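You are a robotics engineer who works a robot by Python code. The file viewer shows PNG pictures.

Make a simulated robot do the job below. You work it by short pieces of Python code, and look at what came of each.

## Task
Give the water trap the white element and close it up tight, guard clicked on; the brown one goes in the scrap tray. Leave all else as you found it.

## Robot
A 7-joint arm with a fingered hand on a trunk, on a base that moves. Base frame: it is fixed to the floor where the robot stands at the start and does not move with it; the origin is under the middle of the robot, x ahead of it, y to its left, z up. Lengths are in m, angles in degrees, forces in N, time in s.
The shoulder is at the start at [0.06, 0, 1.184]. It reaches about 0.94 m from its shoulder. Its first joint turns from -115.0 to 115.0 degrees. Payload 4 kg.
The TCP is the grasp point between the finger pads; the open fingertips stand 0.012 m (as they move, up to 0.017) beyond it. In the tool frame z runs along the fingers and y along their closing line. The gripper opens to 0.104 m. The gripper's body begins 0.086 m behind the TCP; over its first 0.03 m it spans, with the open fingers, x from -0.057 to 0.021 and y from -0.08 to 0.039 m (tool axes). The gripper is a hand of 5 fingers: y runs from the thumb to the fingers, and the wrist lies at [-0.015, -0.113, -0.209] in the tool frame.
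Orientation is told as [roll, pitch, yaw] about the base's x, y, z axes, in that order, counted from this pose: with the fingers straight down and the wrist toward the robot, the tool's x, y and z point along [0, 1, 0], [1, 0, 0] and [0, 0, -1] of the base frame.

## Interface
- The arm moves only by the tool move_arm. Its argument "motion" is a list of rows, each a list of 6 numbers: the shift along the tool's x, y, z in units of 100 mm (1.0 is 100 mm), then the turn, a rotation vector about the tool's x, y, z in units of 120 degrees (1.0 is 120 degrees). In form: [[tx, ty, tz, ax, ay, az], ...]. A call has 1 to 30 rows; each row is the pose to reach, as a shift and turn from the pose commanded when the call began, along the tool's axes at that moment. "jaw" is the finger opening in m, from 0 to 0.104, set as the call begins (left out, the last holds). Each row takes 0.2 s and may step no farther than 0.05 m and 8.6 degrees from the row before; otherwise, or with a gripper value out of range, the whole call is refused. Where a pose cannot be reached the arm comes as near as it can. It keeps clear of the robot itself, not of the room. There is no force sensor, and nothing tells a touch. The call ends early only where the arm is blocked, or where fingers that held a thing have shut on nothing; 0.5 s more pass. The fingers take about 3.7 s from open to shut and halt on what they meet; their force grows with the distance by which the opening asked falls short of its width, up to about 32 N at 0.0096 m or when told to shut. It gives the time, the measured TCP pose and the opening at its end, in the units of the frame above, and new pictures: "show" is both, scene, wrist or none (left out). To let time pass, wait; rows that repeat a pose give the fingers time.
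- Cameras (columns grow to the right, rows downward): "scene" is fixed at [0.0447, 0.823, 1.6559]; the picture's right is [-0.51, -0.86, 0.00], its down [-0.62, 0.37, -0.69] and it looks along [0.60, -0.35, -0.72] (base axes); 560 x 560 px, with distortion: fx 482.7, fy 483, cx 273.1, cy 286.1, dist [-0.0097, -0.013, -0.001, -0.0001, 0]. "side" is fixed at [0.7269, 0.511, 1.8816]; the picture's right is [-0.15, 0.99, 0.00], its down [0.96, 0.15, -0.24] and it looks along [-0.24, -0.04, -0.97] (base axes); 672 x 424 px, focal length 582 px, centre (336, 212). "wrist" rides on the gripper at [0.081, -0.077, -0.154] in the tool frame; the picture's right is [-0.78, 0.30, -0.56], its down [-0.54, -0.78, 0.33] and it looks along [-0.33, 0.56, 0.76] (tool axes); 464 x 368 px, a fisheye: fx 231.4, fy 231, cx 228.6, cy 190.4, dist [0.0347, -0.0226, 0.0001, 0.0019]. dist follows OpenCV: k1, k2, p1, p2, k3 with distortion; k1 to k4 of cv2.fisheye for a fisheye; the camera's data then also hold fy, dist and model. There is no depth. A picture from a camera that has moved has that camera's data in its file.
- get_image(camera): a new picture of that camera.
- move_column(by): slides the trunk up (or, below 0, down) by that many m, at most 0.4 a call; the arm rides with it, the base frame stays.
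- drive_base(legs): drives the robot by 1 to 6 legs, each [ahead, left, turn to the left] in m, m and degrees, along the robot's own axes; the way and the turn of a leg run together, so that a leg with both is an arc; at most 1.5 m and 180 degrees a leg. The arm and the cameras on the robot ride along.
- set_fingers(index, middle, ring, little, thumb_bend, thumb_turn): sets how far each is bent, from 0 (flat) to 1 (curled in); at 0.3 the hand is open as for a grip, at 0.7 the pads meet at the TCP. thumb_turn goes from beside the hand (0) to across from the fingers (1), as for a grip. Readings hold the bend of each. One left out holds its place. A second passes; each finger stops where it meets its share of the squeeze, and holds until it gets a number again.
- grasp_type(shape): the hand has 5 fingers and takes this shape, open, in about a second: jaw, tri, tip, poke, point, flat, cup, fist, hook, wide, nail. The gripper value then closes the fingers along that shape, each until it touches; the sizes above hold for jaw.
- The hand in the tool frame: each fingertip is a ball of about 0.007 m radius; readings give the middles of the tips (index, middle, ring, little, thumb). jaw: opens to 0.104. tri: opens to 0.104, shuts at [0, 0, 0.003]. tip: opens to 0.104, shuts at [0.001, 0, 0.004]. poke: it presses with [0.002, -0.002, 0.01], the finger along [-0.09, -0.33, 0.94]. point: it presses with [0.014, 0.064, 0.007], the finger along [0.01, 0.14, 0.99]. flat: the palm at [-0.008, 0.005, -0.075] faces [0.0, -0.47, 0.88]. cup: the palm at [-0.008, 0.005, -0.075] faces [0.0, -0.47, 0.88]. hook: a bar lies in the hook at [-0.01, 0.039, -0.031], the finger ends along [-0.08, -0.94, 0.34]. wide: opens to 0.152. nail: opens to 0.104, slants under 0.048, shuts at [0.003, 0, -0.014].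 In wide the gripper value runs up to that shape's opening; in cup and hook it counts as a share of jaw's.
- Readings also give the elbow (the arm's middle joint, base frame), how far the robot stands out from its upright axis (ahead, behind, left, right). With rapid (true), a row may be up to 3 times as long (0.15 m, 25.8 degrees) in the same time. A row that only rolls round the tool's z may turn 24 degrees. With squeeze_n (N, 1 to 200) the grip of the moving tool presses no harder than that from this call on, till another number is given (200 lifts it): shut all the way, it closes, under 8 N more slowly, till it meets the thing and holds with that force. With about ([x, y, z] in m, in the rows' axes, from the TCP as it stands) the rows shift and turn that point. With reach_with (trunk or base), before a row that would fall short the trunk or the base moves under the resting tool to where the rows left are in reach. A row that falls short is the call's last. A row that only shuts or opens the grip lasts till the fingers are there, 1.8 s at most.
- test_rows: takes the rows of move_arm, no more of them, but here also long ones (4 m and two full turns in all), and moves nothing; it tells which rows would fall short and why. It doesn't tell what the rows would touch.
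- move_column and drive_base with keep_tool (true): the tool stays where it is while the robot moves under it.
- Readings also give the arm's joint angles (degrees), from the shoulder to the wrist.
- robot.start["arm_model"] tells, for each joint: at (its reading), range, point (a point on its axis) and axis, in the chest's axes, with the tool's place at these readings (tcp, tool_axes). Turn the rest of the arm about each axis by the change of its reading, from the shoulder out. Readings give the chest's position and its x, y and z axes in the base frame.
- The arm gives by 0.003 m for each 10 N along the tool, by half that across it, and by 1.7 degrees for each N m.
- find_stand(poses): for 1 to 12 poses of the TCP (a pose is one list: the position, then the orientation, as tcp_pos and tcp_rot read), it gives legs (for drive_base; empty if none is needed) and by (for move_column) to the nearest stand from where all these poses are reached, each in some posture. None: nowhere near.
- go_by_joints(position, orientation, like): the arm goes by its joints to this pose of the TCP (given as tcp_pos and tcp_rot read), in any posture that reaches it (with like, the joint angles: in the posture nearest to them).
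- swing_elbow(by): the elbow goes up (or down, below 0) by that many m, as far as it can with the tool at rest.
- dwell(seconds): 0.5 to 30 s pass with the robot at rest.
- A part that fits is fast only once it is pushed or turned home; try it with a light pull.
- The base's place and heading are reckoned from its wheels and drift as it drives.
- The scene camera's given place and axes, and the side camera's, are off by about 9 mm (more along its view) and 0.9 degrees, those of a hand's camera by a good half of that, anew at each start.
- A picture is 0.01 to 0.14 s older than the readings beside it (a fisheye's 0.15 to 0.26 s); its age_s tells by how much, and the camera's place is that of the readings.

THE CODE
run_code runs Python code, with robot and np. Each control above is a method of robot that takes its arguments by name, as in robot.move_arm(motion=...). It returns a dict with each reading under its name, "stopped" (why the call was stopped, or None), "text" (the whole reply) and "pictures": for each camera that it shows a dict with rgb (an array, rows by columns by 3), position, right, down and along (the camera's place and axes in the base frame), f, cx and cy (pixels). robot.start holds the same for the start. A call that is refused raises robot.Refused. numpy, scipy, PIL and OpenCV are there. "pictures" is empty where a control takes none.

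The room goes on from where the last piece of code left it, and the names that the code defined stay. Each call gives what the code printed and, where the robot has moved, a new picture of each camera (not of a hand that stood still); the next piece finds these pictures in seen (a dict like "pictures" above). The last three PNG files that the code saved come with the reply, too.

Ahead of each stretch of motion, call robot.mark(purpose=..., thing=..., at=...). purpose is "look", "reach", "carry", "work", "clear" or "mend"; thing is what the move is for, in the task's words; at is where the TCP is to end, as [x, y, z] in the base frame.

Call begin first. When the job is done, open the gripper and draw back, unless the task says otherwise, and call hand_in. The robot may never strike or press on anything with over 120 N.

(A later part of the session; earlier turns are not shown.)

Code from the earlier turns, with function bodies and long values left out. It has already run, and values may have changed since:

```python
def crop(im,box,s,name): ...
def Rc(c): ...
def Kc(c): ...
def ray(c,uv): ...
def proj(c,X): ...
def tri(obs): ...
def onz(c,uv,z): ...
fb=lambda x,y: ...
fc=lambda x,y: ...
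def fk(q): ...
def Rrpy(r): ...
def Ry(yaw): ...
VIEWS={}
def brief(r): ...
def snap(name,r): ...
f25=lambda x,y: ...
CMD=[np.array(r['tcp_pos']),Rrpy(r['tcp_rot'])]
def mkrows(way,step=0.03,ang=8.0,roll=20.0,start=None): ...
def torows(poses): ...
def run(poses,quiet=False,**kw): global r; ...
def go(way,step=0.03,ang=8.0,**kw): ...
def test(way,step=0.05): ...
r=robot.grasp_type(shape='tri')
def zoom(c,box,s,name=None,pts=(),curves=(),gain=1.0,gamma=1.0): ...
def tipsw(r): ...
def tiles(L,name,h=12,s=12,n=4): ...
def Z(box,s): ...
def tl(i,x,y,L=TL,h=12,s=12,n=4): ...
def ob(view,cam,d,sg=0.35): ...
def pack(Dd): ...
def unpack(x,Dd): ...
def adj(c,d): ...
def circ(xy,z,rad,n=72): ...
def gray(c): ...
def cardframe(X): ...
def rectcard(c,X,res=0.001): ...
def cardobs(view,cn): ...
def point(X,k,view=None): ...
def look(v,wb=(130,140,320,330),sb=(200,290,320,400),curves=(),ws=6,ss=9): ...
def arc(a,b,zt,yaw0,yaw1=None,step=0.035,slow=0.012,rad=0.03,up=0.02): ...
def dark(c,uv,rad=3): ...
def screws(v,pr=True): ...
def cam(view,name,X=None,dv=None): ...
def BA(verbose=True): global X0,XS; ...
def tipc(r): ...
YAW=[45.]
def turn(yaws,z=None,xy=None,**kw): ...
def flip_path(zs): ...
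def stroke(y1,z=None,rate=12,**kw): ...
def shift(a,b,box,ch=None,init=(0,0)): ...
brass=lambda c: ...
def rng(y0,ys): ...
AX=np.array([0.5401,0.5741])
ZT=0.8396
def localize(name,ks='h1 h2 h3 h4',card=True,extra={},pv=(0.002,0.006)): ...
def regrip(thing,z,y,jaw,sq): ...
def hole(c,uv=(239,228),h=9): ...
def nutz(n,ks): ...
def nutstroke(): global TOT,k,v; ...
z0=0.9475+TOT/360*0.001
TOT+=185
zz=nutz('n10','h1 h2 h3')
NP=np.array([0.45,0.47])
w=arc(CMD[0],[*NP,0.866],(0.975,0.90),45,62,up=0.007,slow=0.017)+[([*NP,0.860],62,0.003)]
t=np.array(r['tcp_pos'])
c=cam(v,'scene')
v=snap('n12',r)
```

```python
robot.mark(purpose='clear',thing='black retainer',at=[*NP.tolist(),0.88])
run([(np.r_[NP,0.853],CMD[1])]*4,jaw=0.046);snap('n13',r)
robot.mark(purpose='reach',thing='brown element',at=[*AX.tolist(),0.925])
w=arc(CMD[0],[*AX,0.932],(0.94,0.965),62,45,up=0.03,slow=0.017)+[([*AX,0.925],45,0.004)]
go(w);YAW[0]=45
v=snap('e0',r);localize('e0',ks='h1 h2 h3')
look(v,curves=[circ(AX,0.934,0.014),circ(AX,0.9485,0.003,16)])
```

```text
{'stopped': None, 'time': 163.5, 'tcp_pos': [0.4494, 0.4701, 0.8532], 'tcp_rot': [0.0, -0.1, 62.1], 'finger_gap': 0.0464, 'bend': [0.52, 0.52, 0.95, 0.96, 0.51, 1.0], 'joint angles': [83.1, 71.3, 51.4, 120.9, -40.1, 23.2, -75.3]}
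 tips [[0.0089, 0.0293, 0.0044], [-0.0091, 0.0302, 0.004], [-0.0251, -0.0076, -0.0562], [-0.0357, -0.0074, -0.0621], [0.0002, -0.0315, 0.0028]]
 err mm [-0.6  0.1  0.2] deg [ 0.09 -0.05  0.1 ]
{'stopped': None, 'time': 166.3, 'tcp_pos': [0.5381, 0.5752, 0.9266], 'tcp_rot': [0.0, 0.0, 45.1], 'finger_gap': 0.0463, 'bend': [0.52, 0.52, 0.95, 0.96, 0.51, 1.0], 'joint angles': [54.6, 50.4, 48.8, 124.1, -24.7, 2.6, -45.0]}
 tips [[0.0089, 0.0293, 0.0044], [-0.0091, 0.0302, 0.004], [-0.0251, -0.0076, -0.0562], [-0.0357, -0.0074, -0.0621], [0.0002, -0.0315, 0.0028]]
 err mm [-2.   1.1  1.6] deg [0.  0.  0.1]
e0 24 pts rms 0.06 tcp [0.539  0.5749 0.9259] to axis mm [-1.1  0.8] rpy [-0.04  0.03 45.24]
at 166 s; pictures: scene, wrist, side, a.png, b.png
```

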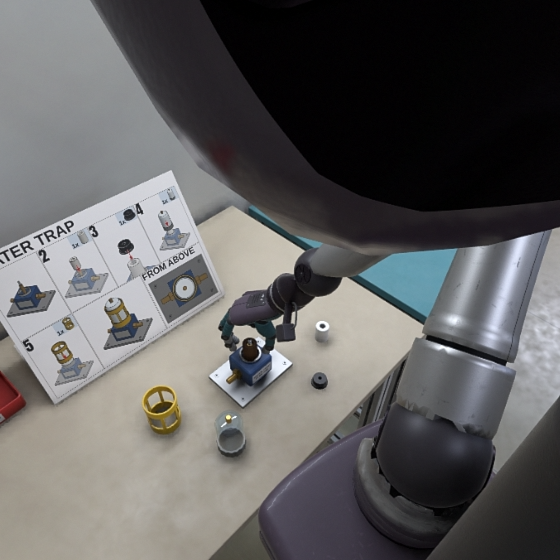

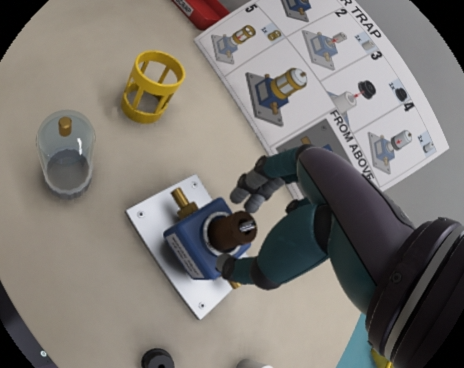

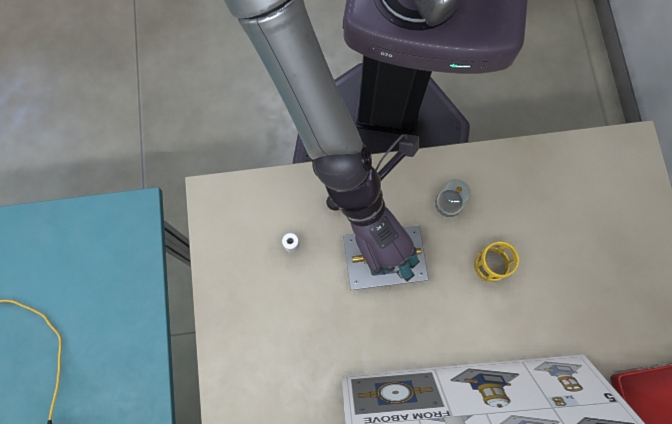

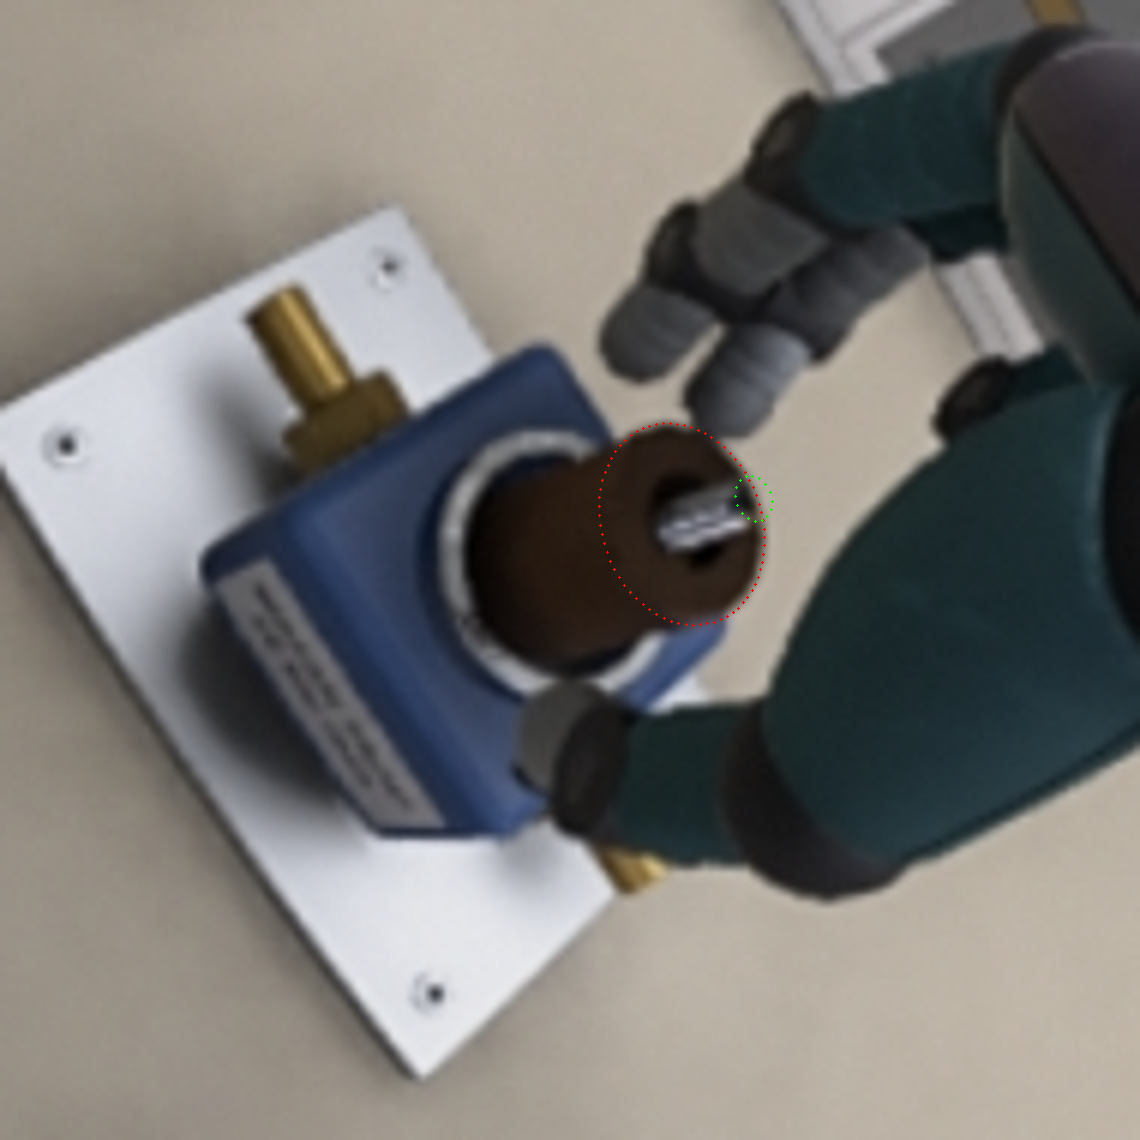

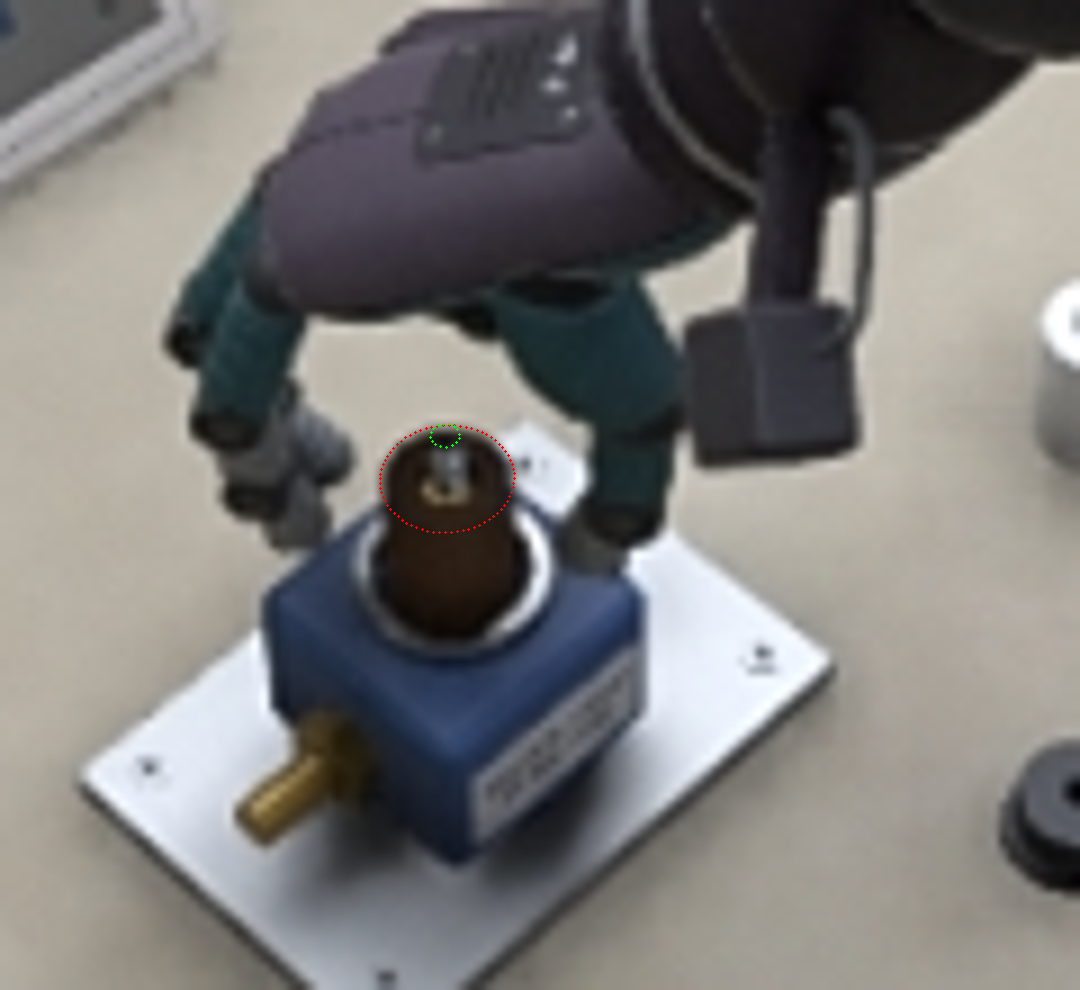

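```python
eu=np.array([np.cos(0.272),np.sin(0.272)]);ev=np.array([-eu[1],eu[0]])
print(tri([(cam('drive','wrist'),f25(100,253)),(cam('start','scene'),(24,400)),(cam('start','side'),(612,376))]))
for uv in((100,253),(30,126),(165,158)):print(onz(cam('drive','wrist'),f25(*uv),0.866))
def rect(c0,a,b,z):
    t=np.linspace(0,1,20)[:,None];Q=[c0,c0+a*eu,c0+a*eu+b*ev,c0+b*ev,c0];return np.c_[np.vstack([Q[i]+(Q[i+1]-Q[i])*t for i in range(4)]),np.full(80,z)]
c0=np.array([0.679,0.978]);RT=rect(c0,0.125,0.18,0.866)
TP=c0+0.055*eu+0.085*ev;print(TP)
for nm,vw,box in(('a.png','g5',(195,10,305,110)),('b.png','drive',(0,35,90,125))):
    c=cam(vw,'wrist');zoom(c,box,9,nm,curves=[proj(c,RT),proj(c,circ(TP,0.842,0.014,20))])
print(XS['kL'],XS['kL']+XS['kTR']-XS['kR'])
```

```text
(array([0.6887, 0.9813, 0.8627]), [0.008123127522047168, 0.005044987769967773, 0.004846571654567859])
[0.6921 0.9883 0.866 ]
[0.754  1.1718 0.866 ]
[0.8055 1.0239 0.866 ]
[0.7091 1.0747]
[0.6597 0.934  0.8445] [0.8071 0.9673 1.106 ]
at 166 s; pictures: a.png, b.png
```

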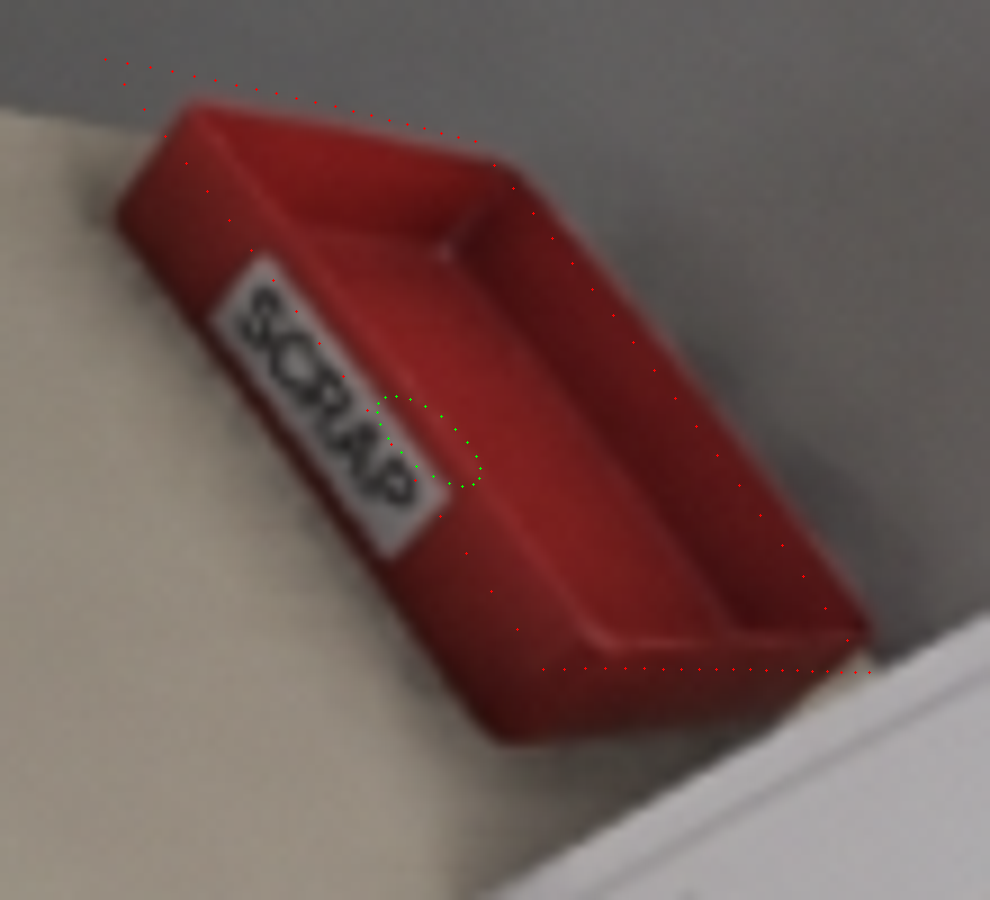

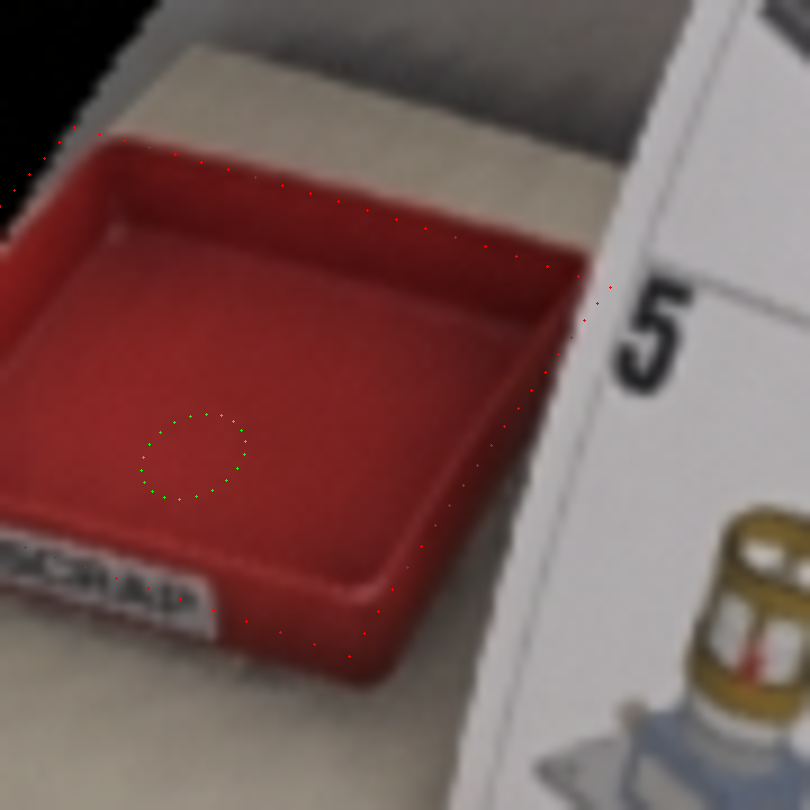

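```python
from scipy.interpolate import CubicSpline
def spline(pts,yaws,step=0.04):
    pts=np.array(pts,float);s=np.r_[0,np.cumsum(np.linalg.norm(np.diff(pts,axis=0),axis=1))]
    from scipy.interpolate import PchipInterpolator
    f=PchipInterpolator(s,pts);ss=np.linspace(0,s[-1],400);Cv=f(ss);a=np.r_[0,np.cumsum(np.linalg.norm(np.diff(Cv,axis=0),axis=1))]
    n=max(int(np.ceil(a[-1]/step)),int(np.ceil(abs(yaws[1]-yaws[0])/8)))
    return [(f(np.interp(a[-1]*i/n,a,ss)),yaws[0]+(yaws[1]-yaws[0])*i/n,0.049) for i in range(1,n+1)]
TP=np.array([0.722,1.076])
w=[([*AX,0.931],45,0.006),([*AX,0.985],45,0.014)]+spline([[*AX,0.985],[0.541,0.59,1.015],[0.55,0.74,1.02],[0.58,0.90,1.0],[0.645,1.03,0.965],[0.716,1.073,0.93],[*TP,0.905]],(45,45))+[([*TP,0.892],45),([*TP,0.887],45)]
print(len(mkrows(w)));tx=robot.test_rows(motion=torows(mkrows(w+[([*TP,0.872],45)])))['text'].split('\n')[0];print(tx)
assert tx.startswith('every')
robot.mark(purpose='reach',thing='brown element',at=[*AX.tolist(),0.925])
run([(np.r_[AX+[0.0007,-0.0005],0.9245],CMD[1])]*6,jaw=0.0,squeeze_n=10);print(tipc(r));snap('e1',r);localize('e1',ks='h1 h2 h3')
assert 0.017<r['finger_gap']<0.03
robot.mark(purpose='carry',thing='brown element to the scrap tray',at=[*TP.tolist(),0.874])
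go(w)
v=snap('e2',r);t=np.array(r['tcp_pos'])
c=cam(v,'wrist');zoom(c,(100,110,340,350),5,'a.png',curves=[proj(c,x) for x in(circ(t,t[2]+0.009,0.014),circ(t,t[2]-0.031,0.014),rect(np.array([0.689,0.985]),0.12,0.16,0.87))])
c=cam(v,'scene');zoom(c,(230,322,270,372),22,'b.png',gamma=0.8)
c=cam(v,'side');zoom(c,(365,230,412,280),20,'c.png',gamma=0.8)
```

```text
23
every row is in reach
{'stopped': None, 'time': 169.9, 'tcp_pos': [0.5406, 0.5739, 0.926], 'tcp_rot': [0.0, -0.1, 45.1], 'finger_gap': 0.0199, 'bend': [0.63, 0.64, 1.0, 1.0, 0.61, 1.0], 'joint angles': [54.7, 50.7, 48.8, 123.9, -24.8, 2.7, -45.1]}
 tips [[0.0104, 0.0156, 0.004], [-0.0085, 0.0153, 0.0036], [-0.0245, -0.0043, -0.0653], [-0.0371, -0.005, -0.0704], [0.0, -0.02, 0.0031]]
 err mm [-0.2  0.3  1.5] deg [ 0.07 -0.07  0.1 ]
(array([ 1.2, -1. ]), np.float64(19.0), array([0.539, 0.574, 0.926]))
e1 24 pts rms 0.06 tcp [0.5405 0.5748 0.9246] to axis mm [0.4 0.7] rpy [-0.04 -0.02 45.26]
{'stopped': None, 'time': 175.8, 'tcp_pos': [0.7216, 1.0764, 0.887], 'tcp_rot': [-0.1, 0.0, 45.1], 'finger_gap': 0.0206, 'bend': [0.64, 0.64, 1.0, 1.0, 0.59, 1.0], 'joint angles': [-38.8, 78.0, 7.5, 39.2, -5.7, 26.1, -3.9]}
 tips [[0.0088, 0.0136, 0.0042], [-0.0076, 0.0145, 0.0039], [-0.0245, -0.0043, -0.0653], [-0.0371, -0.005, -0.0704], [-0.0003, -0.021, 0.002]]
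 err mm [-0.4  0.4  0. ] deg [-0.07 -0.07  0.1 ]
at 176 s; pictures: scene, wrist, side, a.png, b.png, c.png
```

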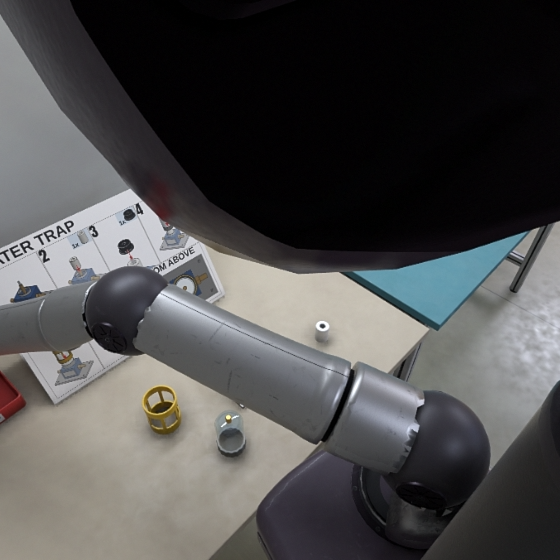

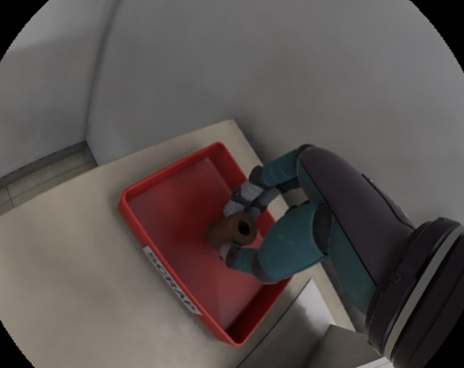

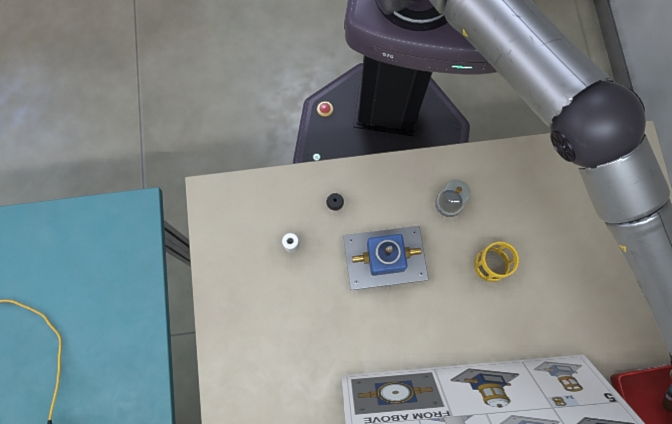

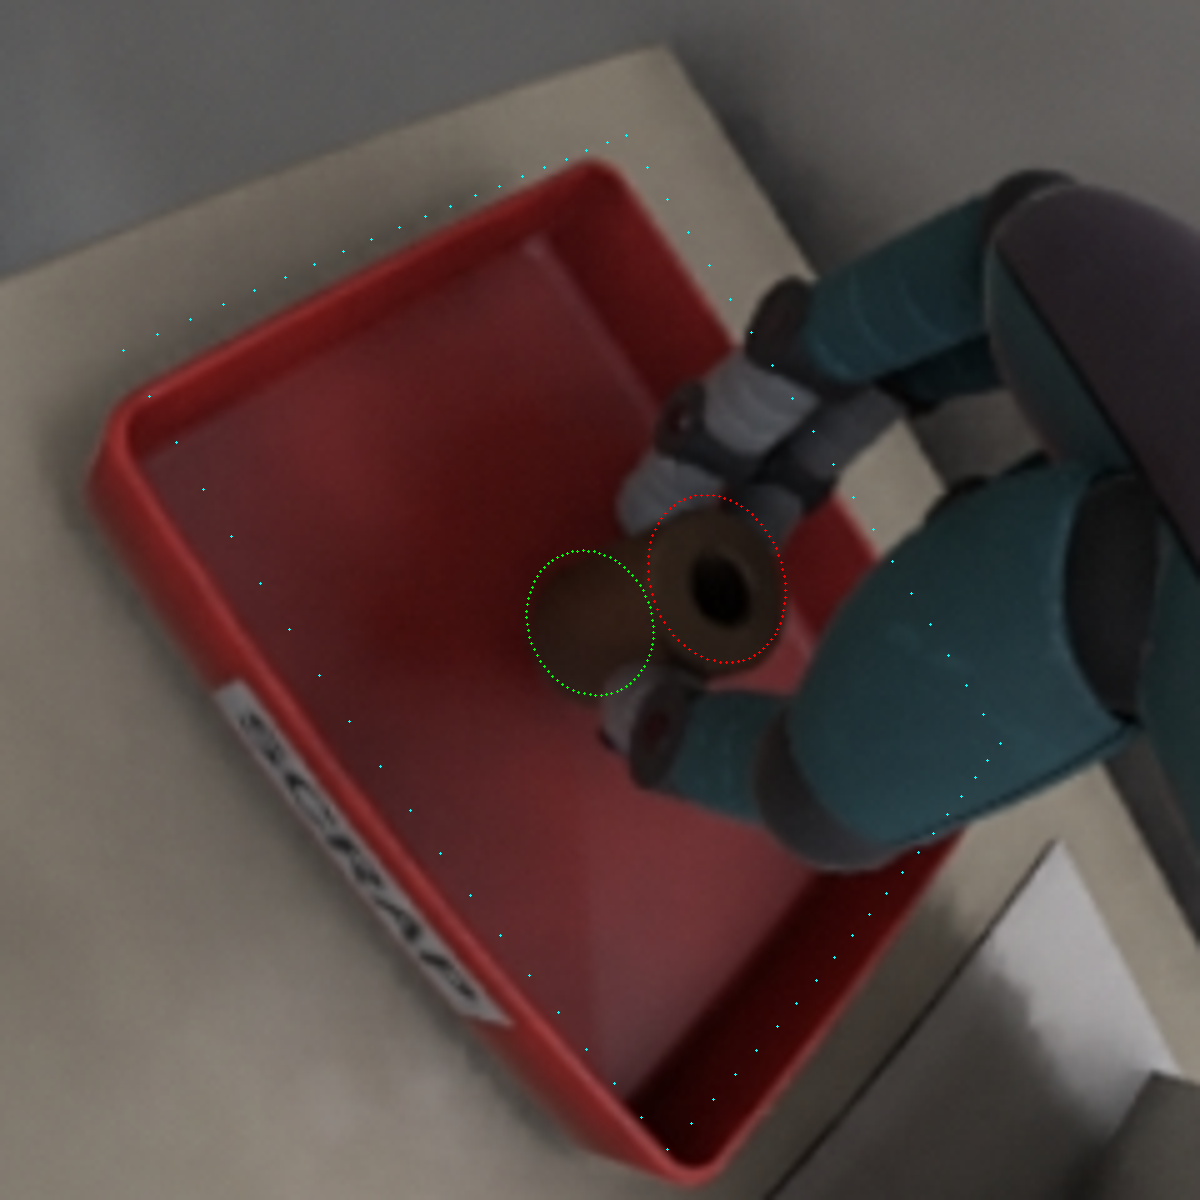

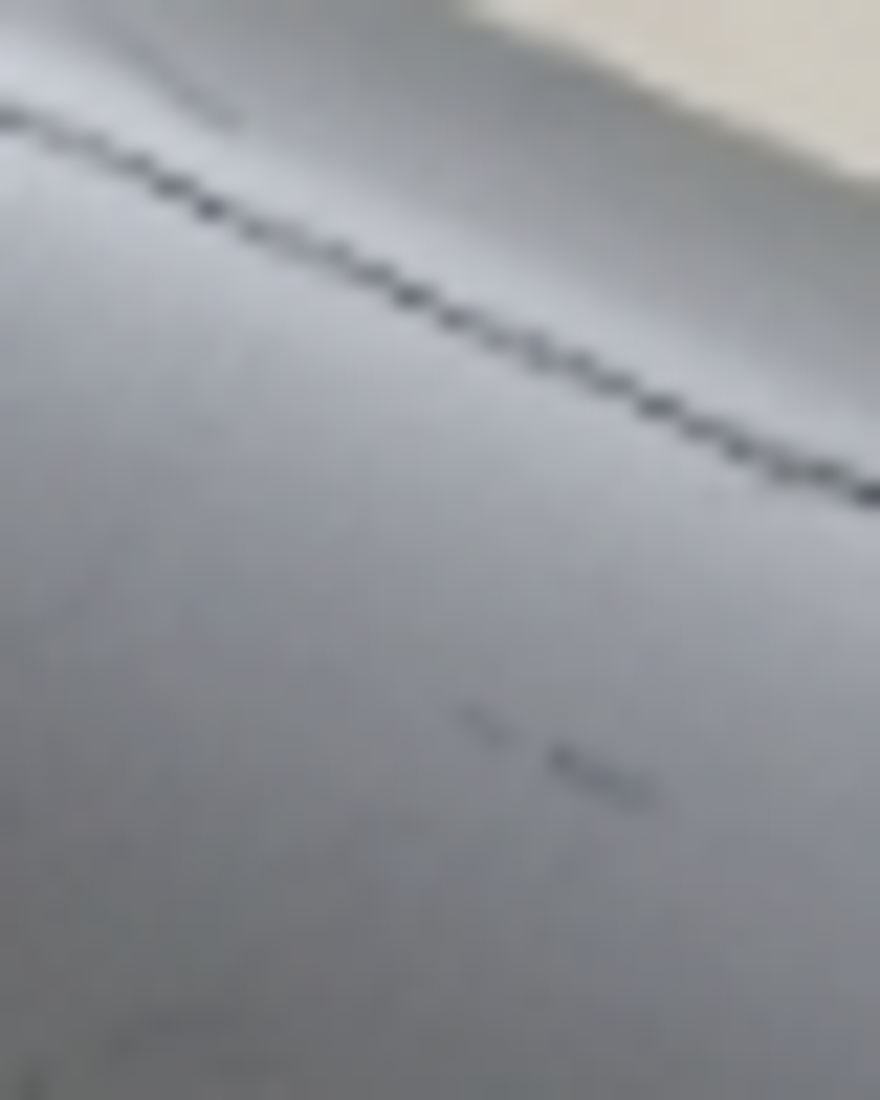

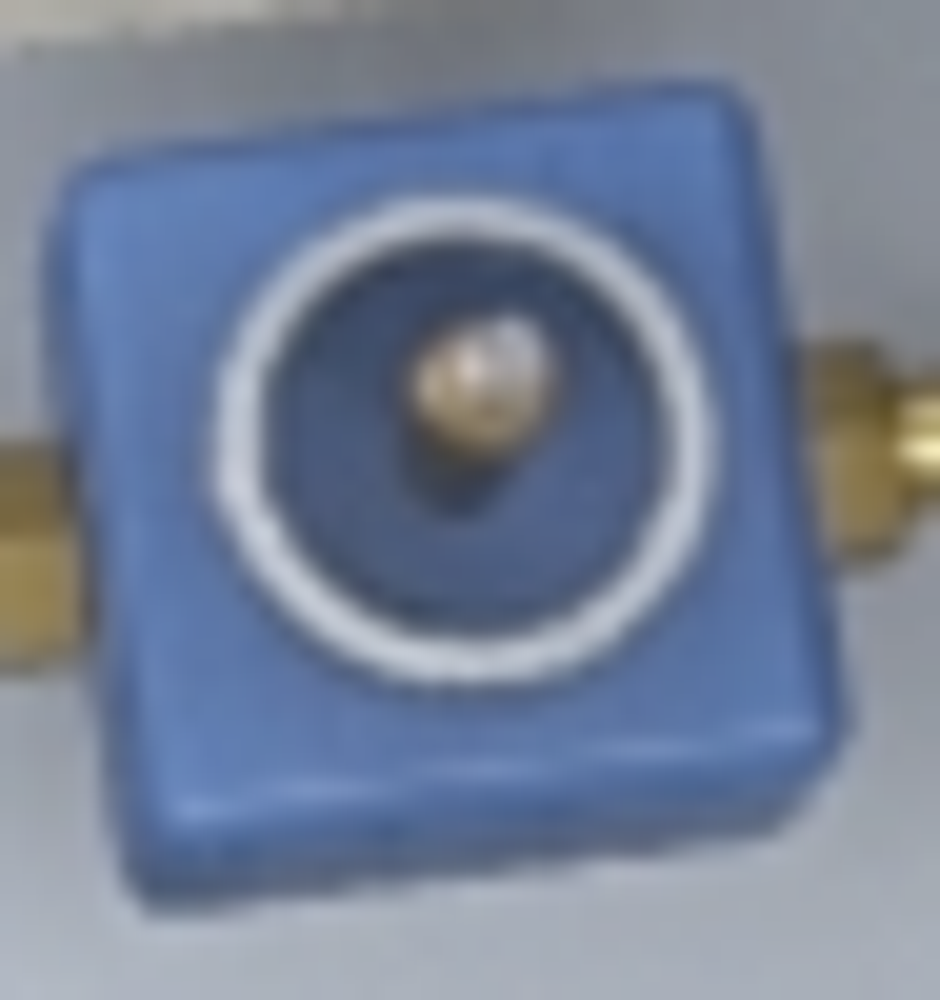

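```python
TP=np.array([0.715,1.066])
robot.mark(purpose='carry',thing='brown element to the scrap tray',at=[*TP.tolist(),0.873])
go([([*TP,0.880],45,0.007),([*TP,0.8725],45,0.003)])
v=snap('e3',r)
zoom(v['wrist'],(180,180,280,280),9,'a.png',gamma=0.7)
print(shift(VIEWS['e2']['wrist'],v['wrist'],(232,215,256,240)))
```

```text
{'stopped': None, 'time': 177.4, 'tcp_pos': [0.7125, 1.0658, 0.8744], 'tcp_rot': [-0.1, 0.0, 45.1], 'finger_gap': 0.0208, 'bend': [0.64, 0.64, 1.0, 1.0, 0.59, 1.0], 'joint angles': [-38.3, 77.0, 7.5, 43.9, -5.8, 22.3, -3.9]}
 tips [[0.0094, 0.0147, 0.0041], [-0.0076, 0.0145, 0.0039], [-0.0245, -0.0043, -0.0653], [-0.0371, -0.005, -0.0704], [0.0001, -0.0206, 0.0014]]
 err mm [-2.5 -0.2  1.9] deg [-0.07 -0.07  0.1 ]
(array([-0.8722, -0.6916]), 2.1)
at 177 s; pictures: scene, wrist, side, a.png
```

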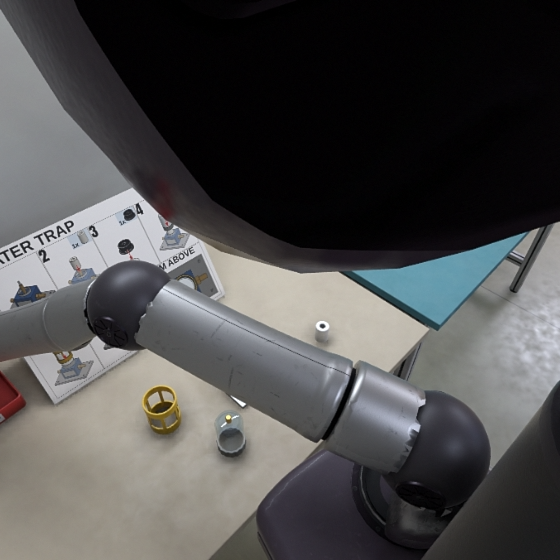

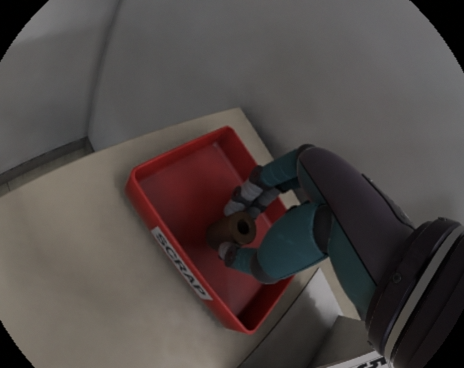

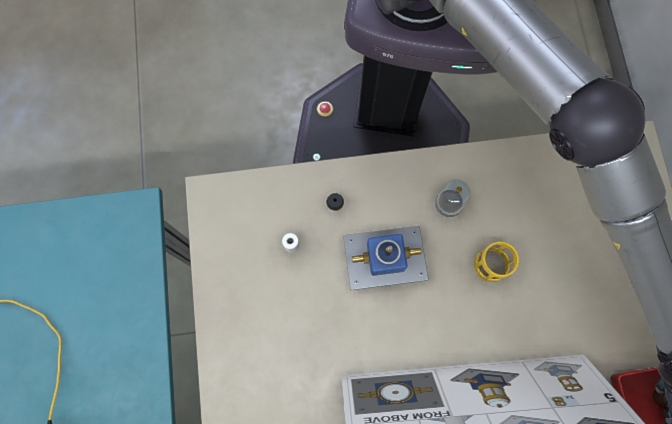

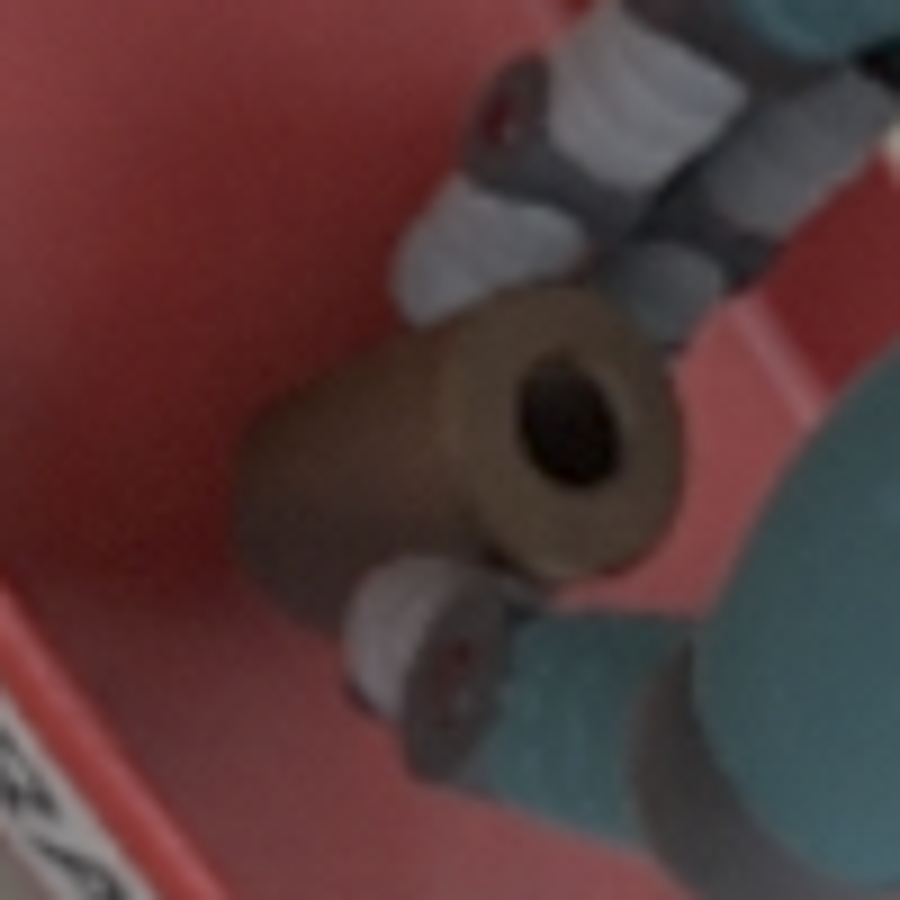

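```python
robot.mark(purpose='clear',thing='brown element',at=[*TP.tolist(),0.91])
run([(np.r_[TP,0.8732],CMD[1])]*4,jaw=0.046);snap('e4',r)
WP=XS['white'][:2].copy()
robot.mark(purpose='reach',thing='white element',at=[*WP.tolist(),0.870])
w=[([*TP,0.885],45),([*TP,0.905],45)]+spline([[*TP,0.905],[0.709,1.063,0.935],[0.64,1.02,0.975],[0.575,0.89,1.0],[0.55,0.72,1.01],[0.541,0.55,1.0],[0.5404,0.425,0.965],[*WP,0.915]],(45,45),0.046)+[([*WP,0.89],45),([*WP,0.876],45),([*WP,0.871],45),([*WP,0.870],45)]
tx=robot.test_rows(motion=torows(mkrows(w)))['text'].split('\n')[0];print(len(mkrows(w)),tx);assert tx.startswith('every')
go(w)
v=snap('w0',r);localize('w0',ks='h2 h3');screws(v)
look(v,sb=(270,280,380,380),curves=[circ(WP,0.8795,0.014),circ(WP,ZT,0.014)])
zoom(VIEWS['e4']['wrist'],(150,150,300,300),6,'c.png',gamma=0.7)
```

```text
{'stopped': None, 'time': 179.1, 'tcp_pos': [0.7126, 1.0657, 0.8742], 'tcp_rot': [-0.1, 0.0, 45.1], 'finger_gap': 0.0469, 'bend': [0.52, 0.53, 0.95, 0.96, 0.51, 1.0], 'joint angles': [-38.3, 77.0, 7.5, 43.9, -5.8, 22.3, -3.9]}
 tips [[0.0082, 0.0305, 0.0041], [-0.008, 0.0298, 0.0047], [-0.0249, -0.0072, -0.0562], [-0.037, -0.0092, -0.0607], [0.0, -0.0311, 0.0036]]
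 err mm [-2.4 -0.3  1. ] deg [-0.07 -0.07  0.1 ]
24 every row is in reach
{'stopped': None, 'time': 185.0, 'tcp_pos': [0.5405, 0.4043, 0.8699], 'tcp_rot': [0.0, 0.0, 45.1], 'finger_gap': 0.0469, 'bend': [0.52, 0.53, 0.95, 0.96, 0.51, 1.0], 'joint angles': [79.0, 70.5, 53.6, 107.3, -33.2, 23.6, -66.2]}
 tips [[0.0074, 0.0301, 0.0034], [-0.008, 0.0298, 0.0047], [-0.0249, -0.0072, -0.0562], [-0.037, -0.0092, -0.0607], [0.0, -0.0311, 0.0036]]
 err mm [ 0.1  1.2 -0.1] deg [0.  0.  0.1]
w0 13 pts rms 0.05 tcp [0.539  0.4013 0.8712] to axis mm [  -1.1 -172.8] rpy [-0.01 -0.01 45.26]
h2 [122.1446  51.047 ] 21 px [-0.07  0.11] mm [-0.1 -0.2]
h3 [169.1882 130.6845] 52 px [ 0.01 -0.1 ] mm [0.  0.1]
h4 [222.0748 114.7781] 28 px [0.21 0.12] mm [ 0.2 -0.2]
at 185 s; pictures: scene, wrist, side, a.png, b.png, c.png
```

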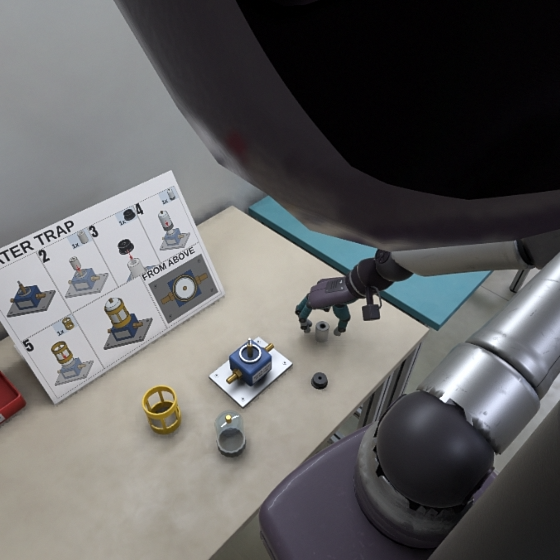

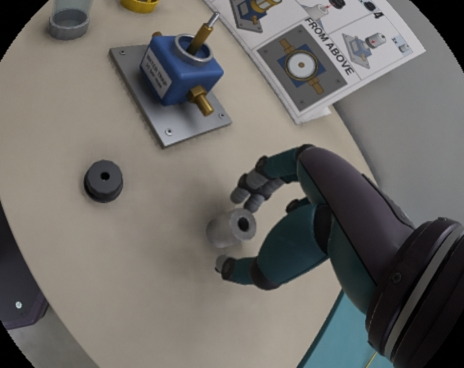

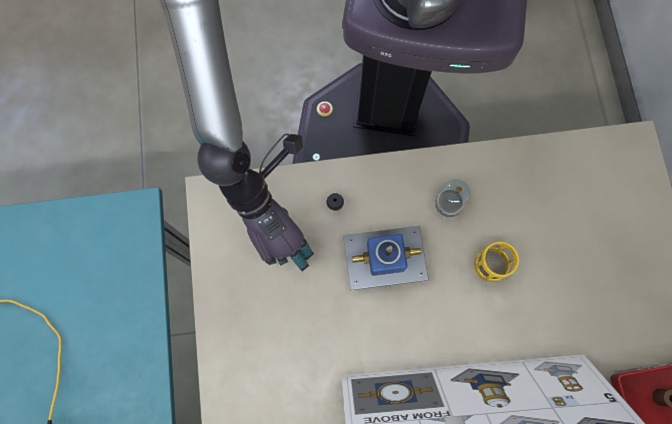

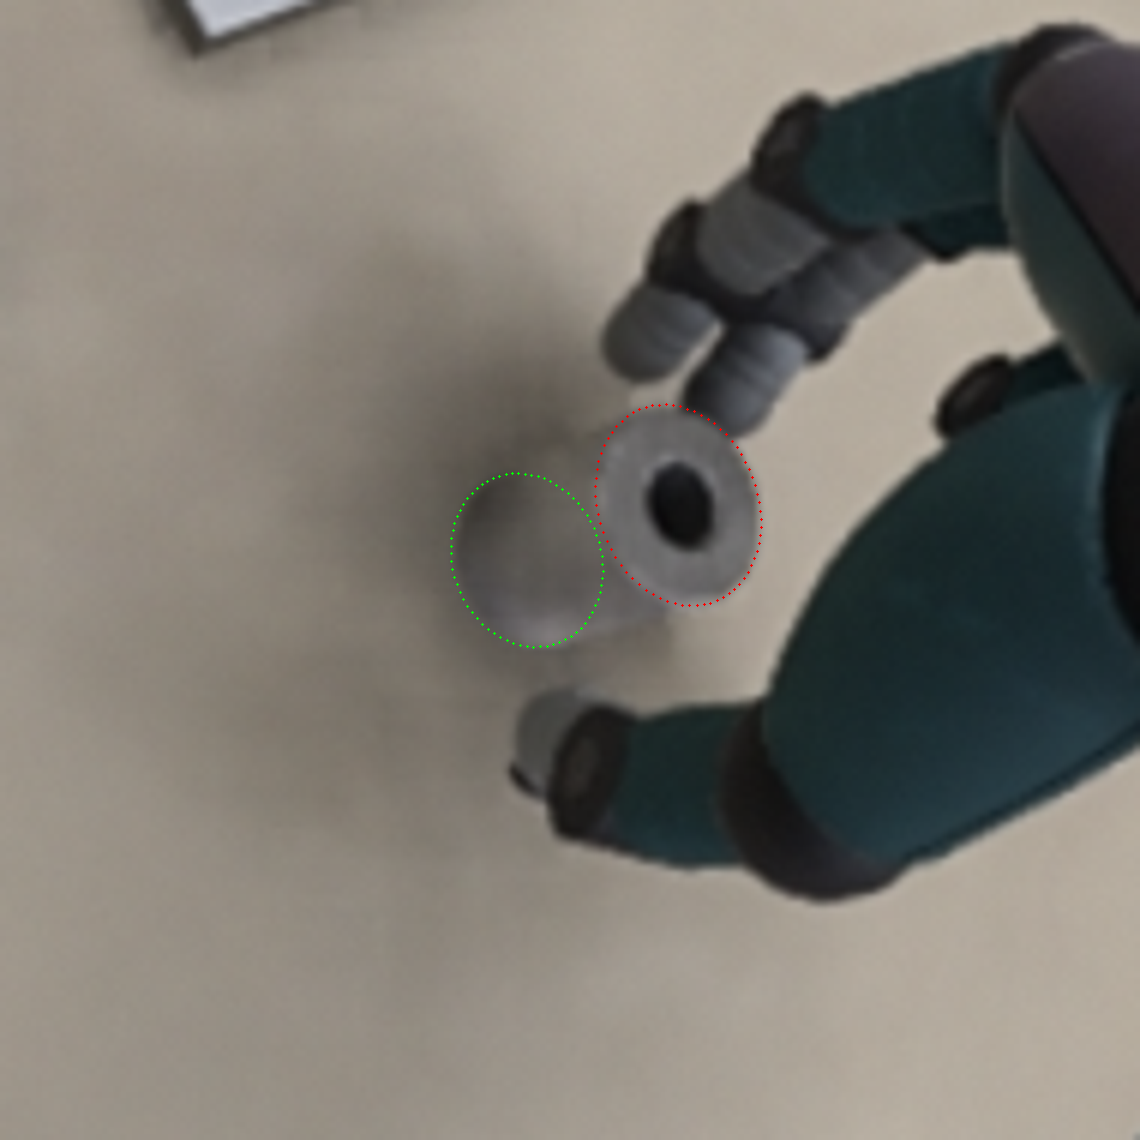

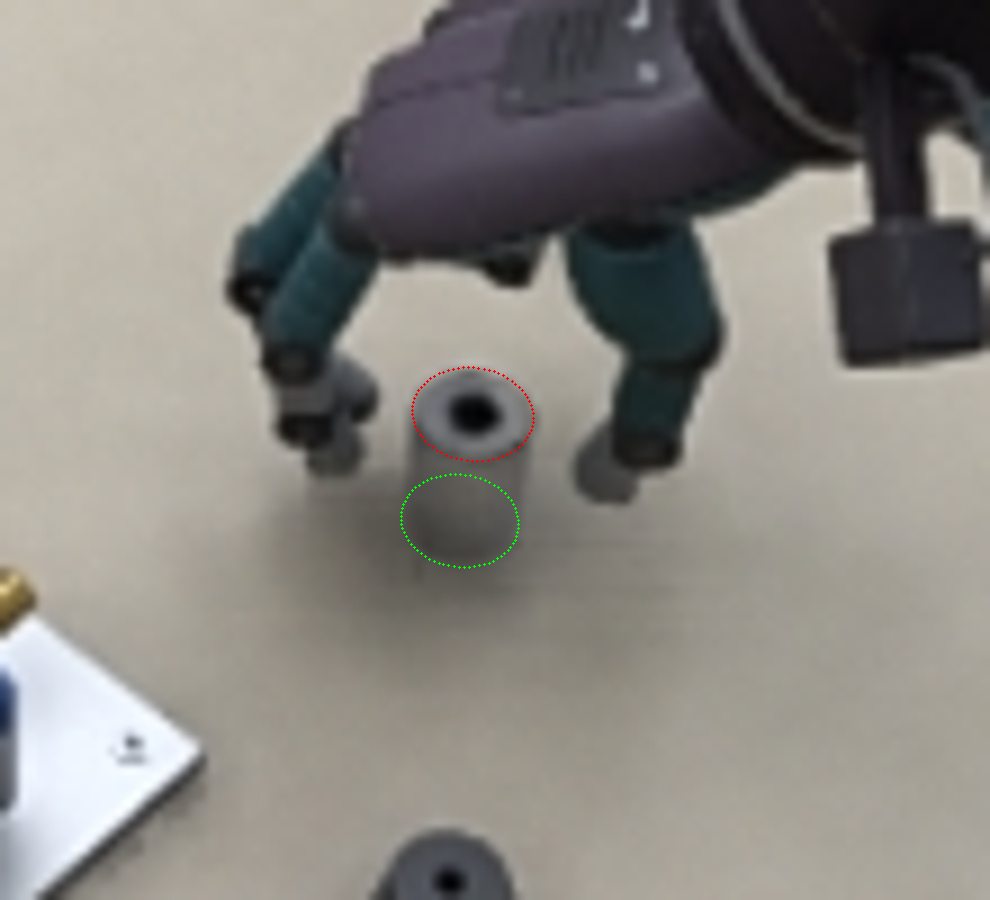

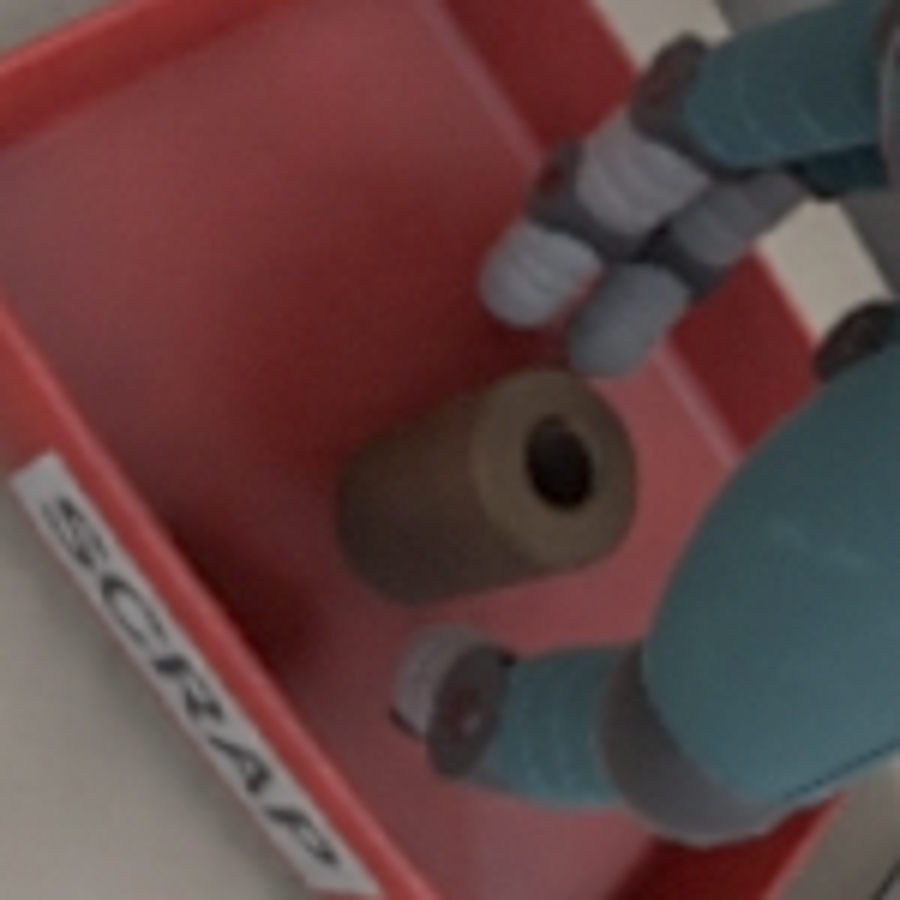

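```python
g=np.r_[WP+[0.0021,0.0025],0.8695]
robot.mark(purpose='reach',thing='white element',at=g.tolist())
run([(g,CMD[1])]*6,jaw=0.0,squeeze_n=10);print(tipc(r));v=snap('w1',r);localize('w1',ks='h2 h3 h4')
look(v,wb=(180,180,280,280),ws=10,sb=(270,280,380,380),curves=[circ(WP,0.8795,0.014),circ(WP,ZT,0.014)])
c=cam(v,'wrist');zoom(c,(160,0,240,80),13,'c.png',curves=[proj(c,x) for x in(circ(AX,0.947,0.003,16),circ(AX,0.931,0.005,20),circ(AX,0.902,0.021),circ(AX,0.894,0.021))])
```

```text
{'stopped': None, 'time': 186.7, 'tcp_pos': [0.5417, 0.4057, 0.8689], 'tcp_rot': [0.0, 0.0, 45.1], 'finger_gap': 0.0206, 'bend': [0.63, 0.64, 0.97, 0.98, 0.6, 1.0], 'joint angles': [78.5, 70.4, 53.4, 107.4, -33.2, 23.2, -65.9]}
 tips [[0.009, 0.015, 0.0038], [-0.0091, 0.0167, 0.0034], [-0.0247, -0.0064, -0.0577], [-0.0355, -0.0079, -0.0637], [-0.0002, -0.0198, 0.0026]]
 err mm [-0.8  0.1 -0.6] deg [0.  0.  0.1]
(array([-1.6, -0.8]), np.float64(19.0), array([0.5423, 0.404 , 0.8689]))
w1 14 pts rms 0.06 tcp [0.5414 0.4052 0.8698] to axis mm [   1.3 -168.9] rpy [-0.01 -0.01 45.28]
at 187 s; pictures: scene, wrist, side, a.png, b.png, c.png
```

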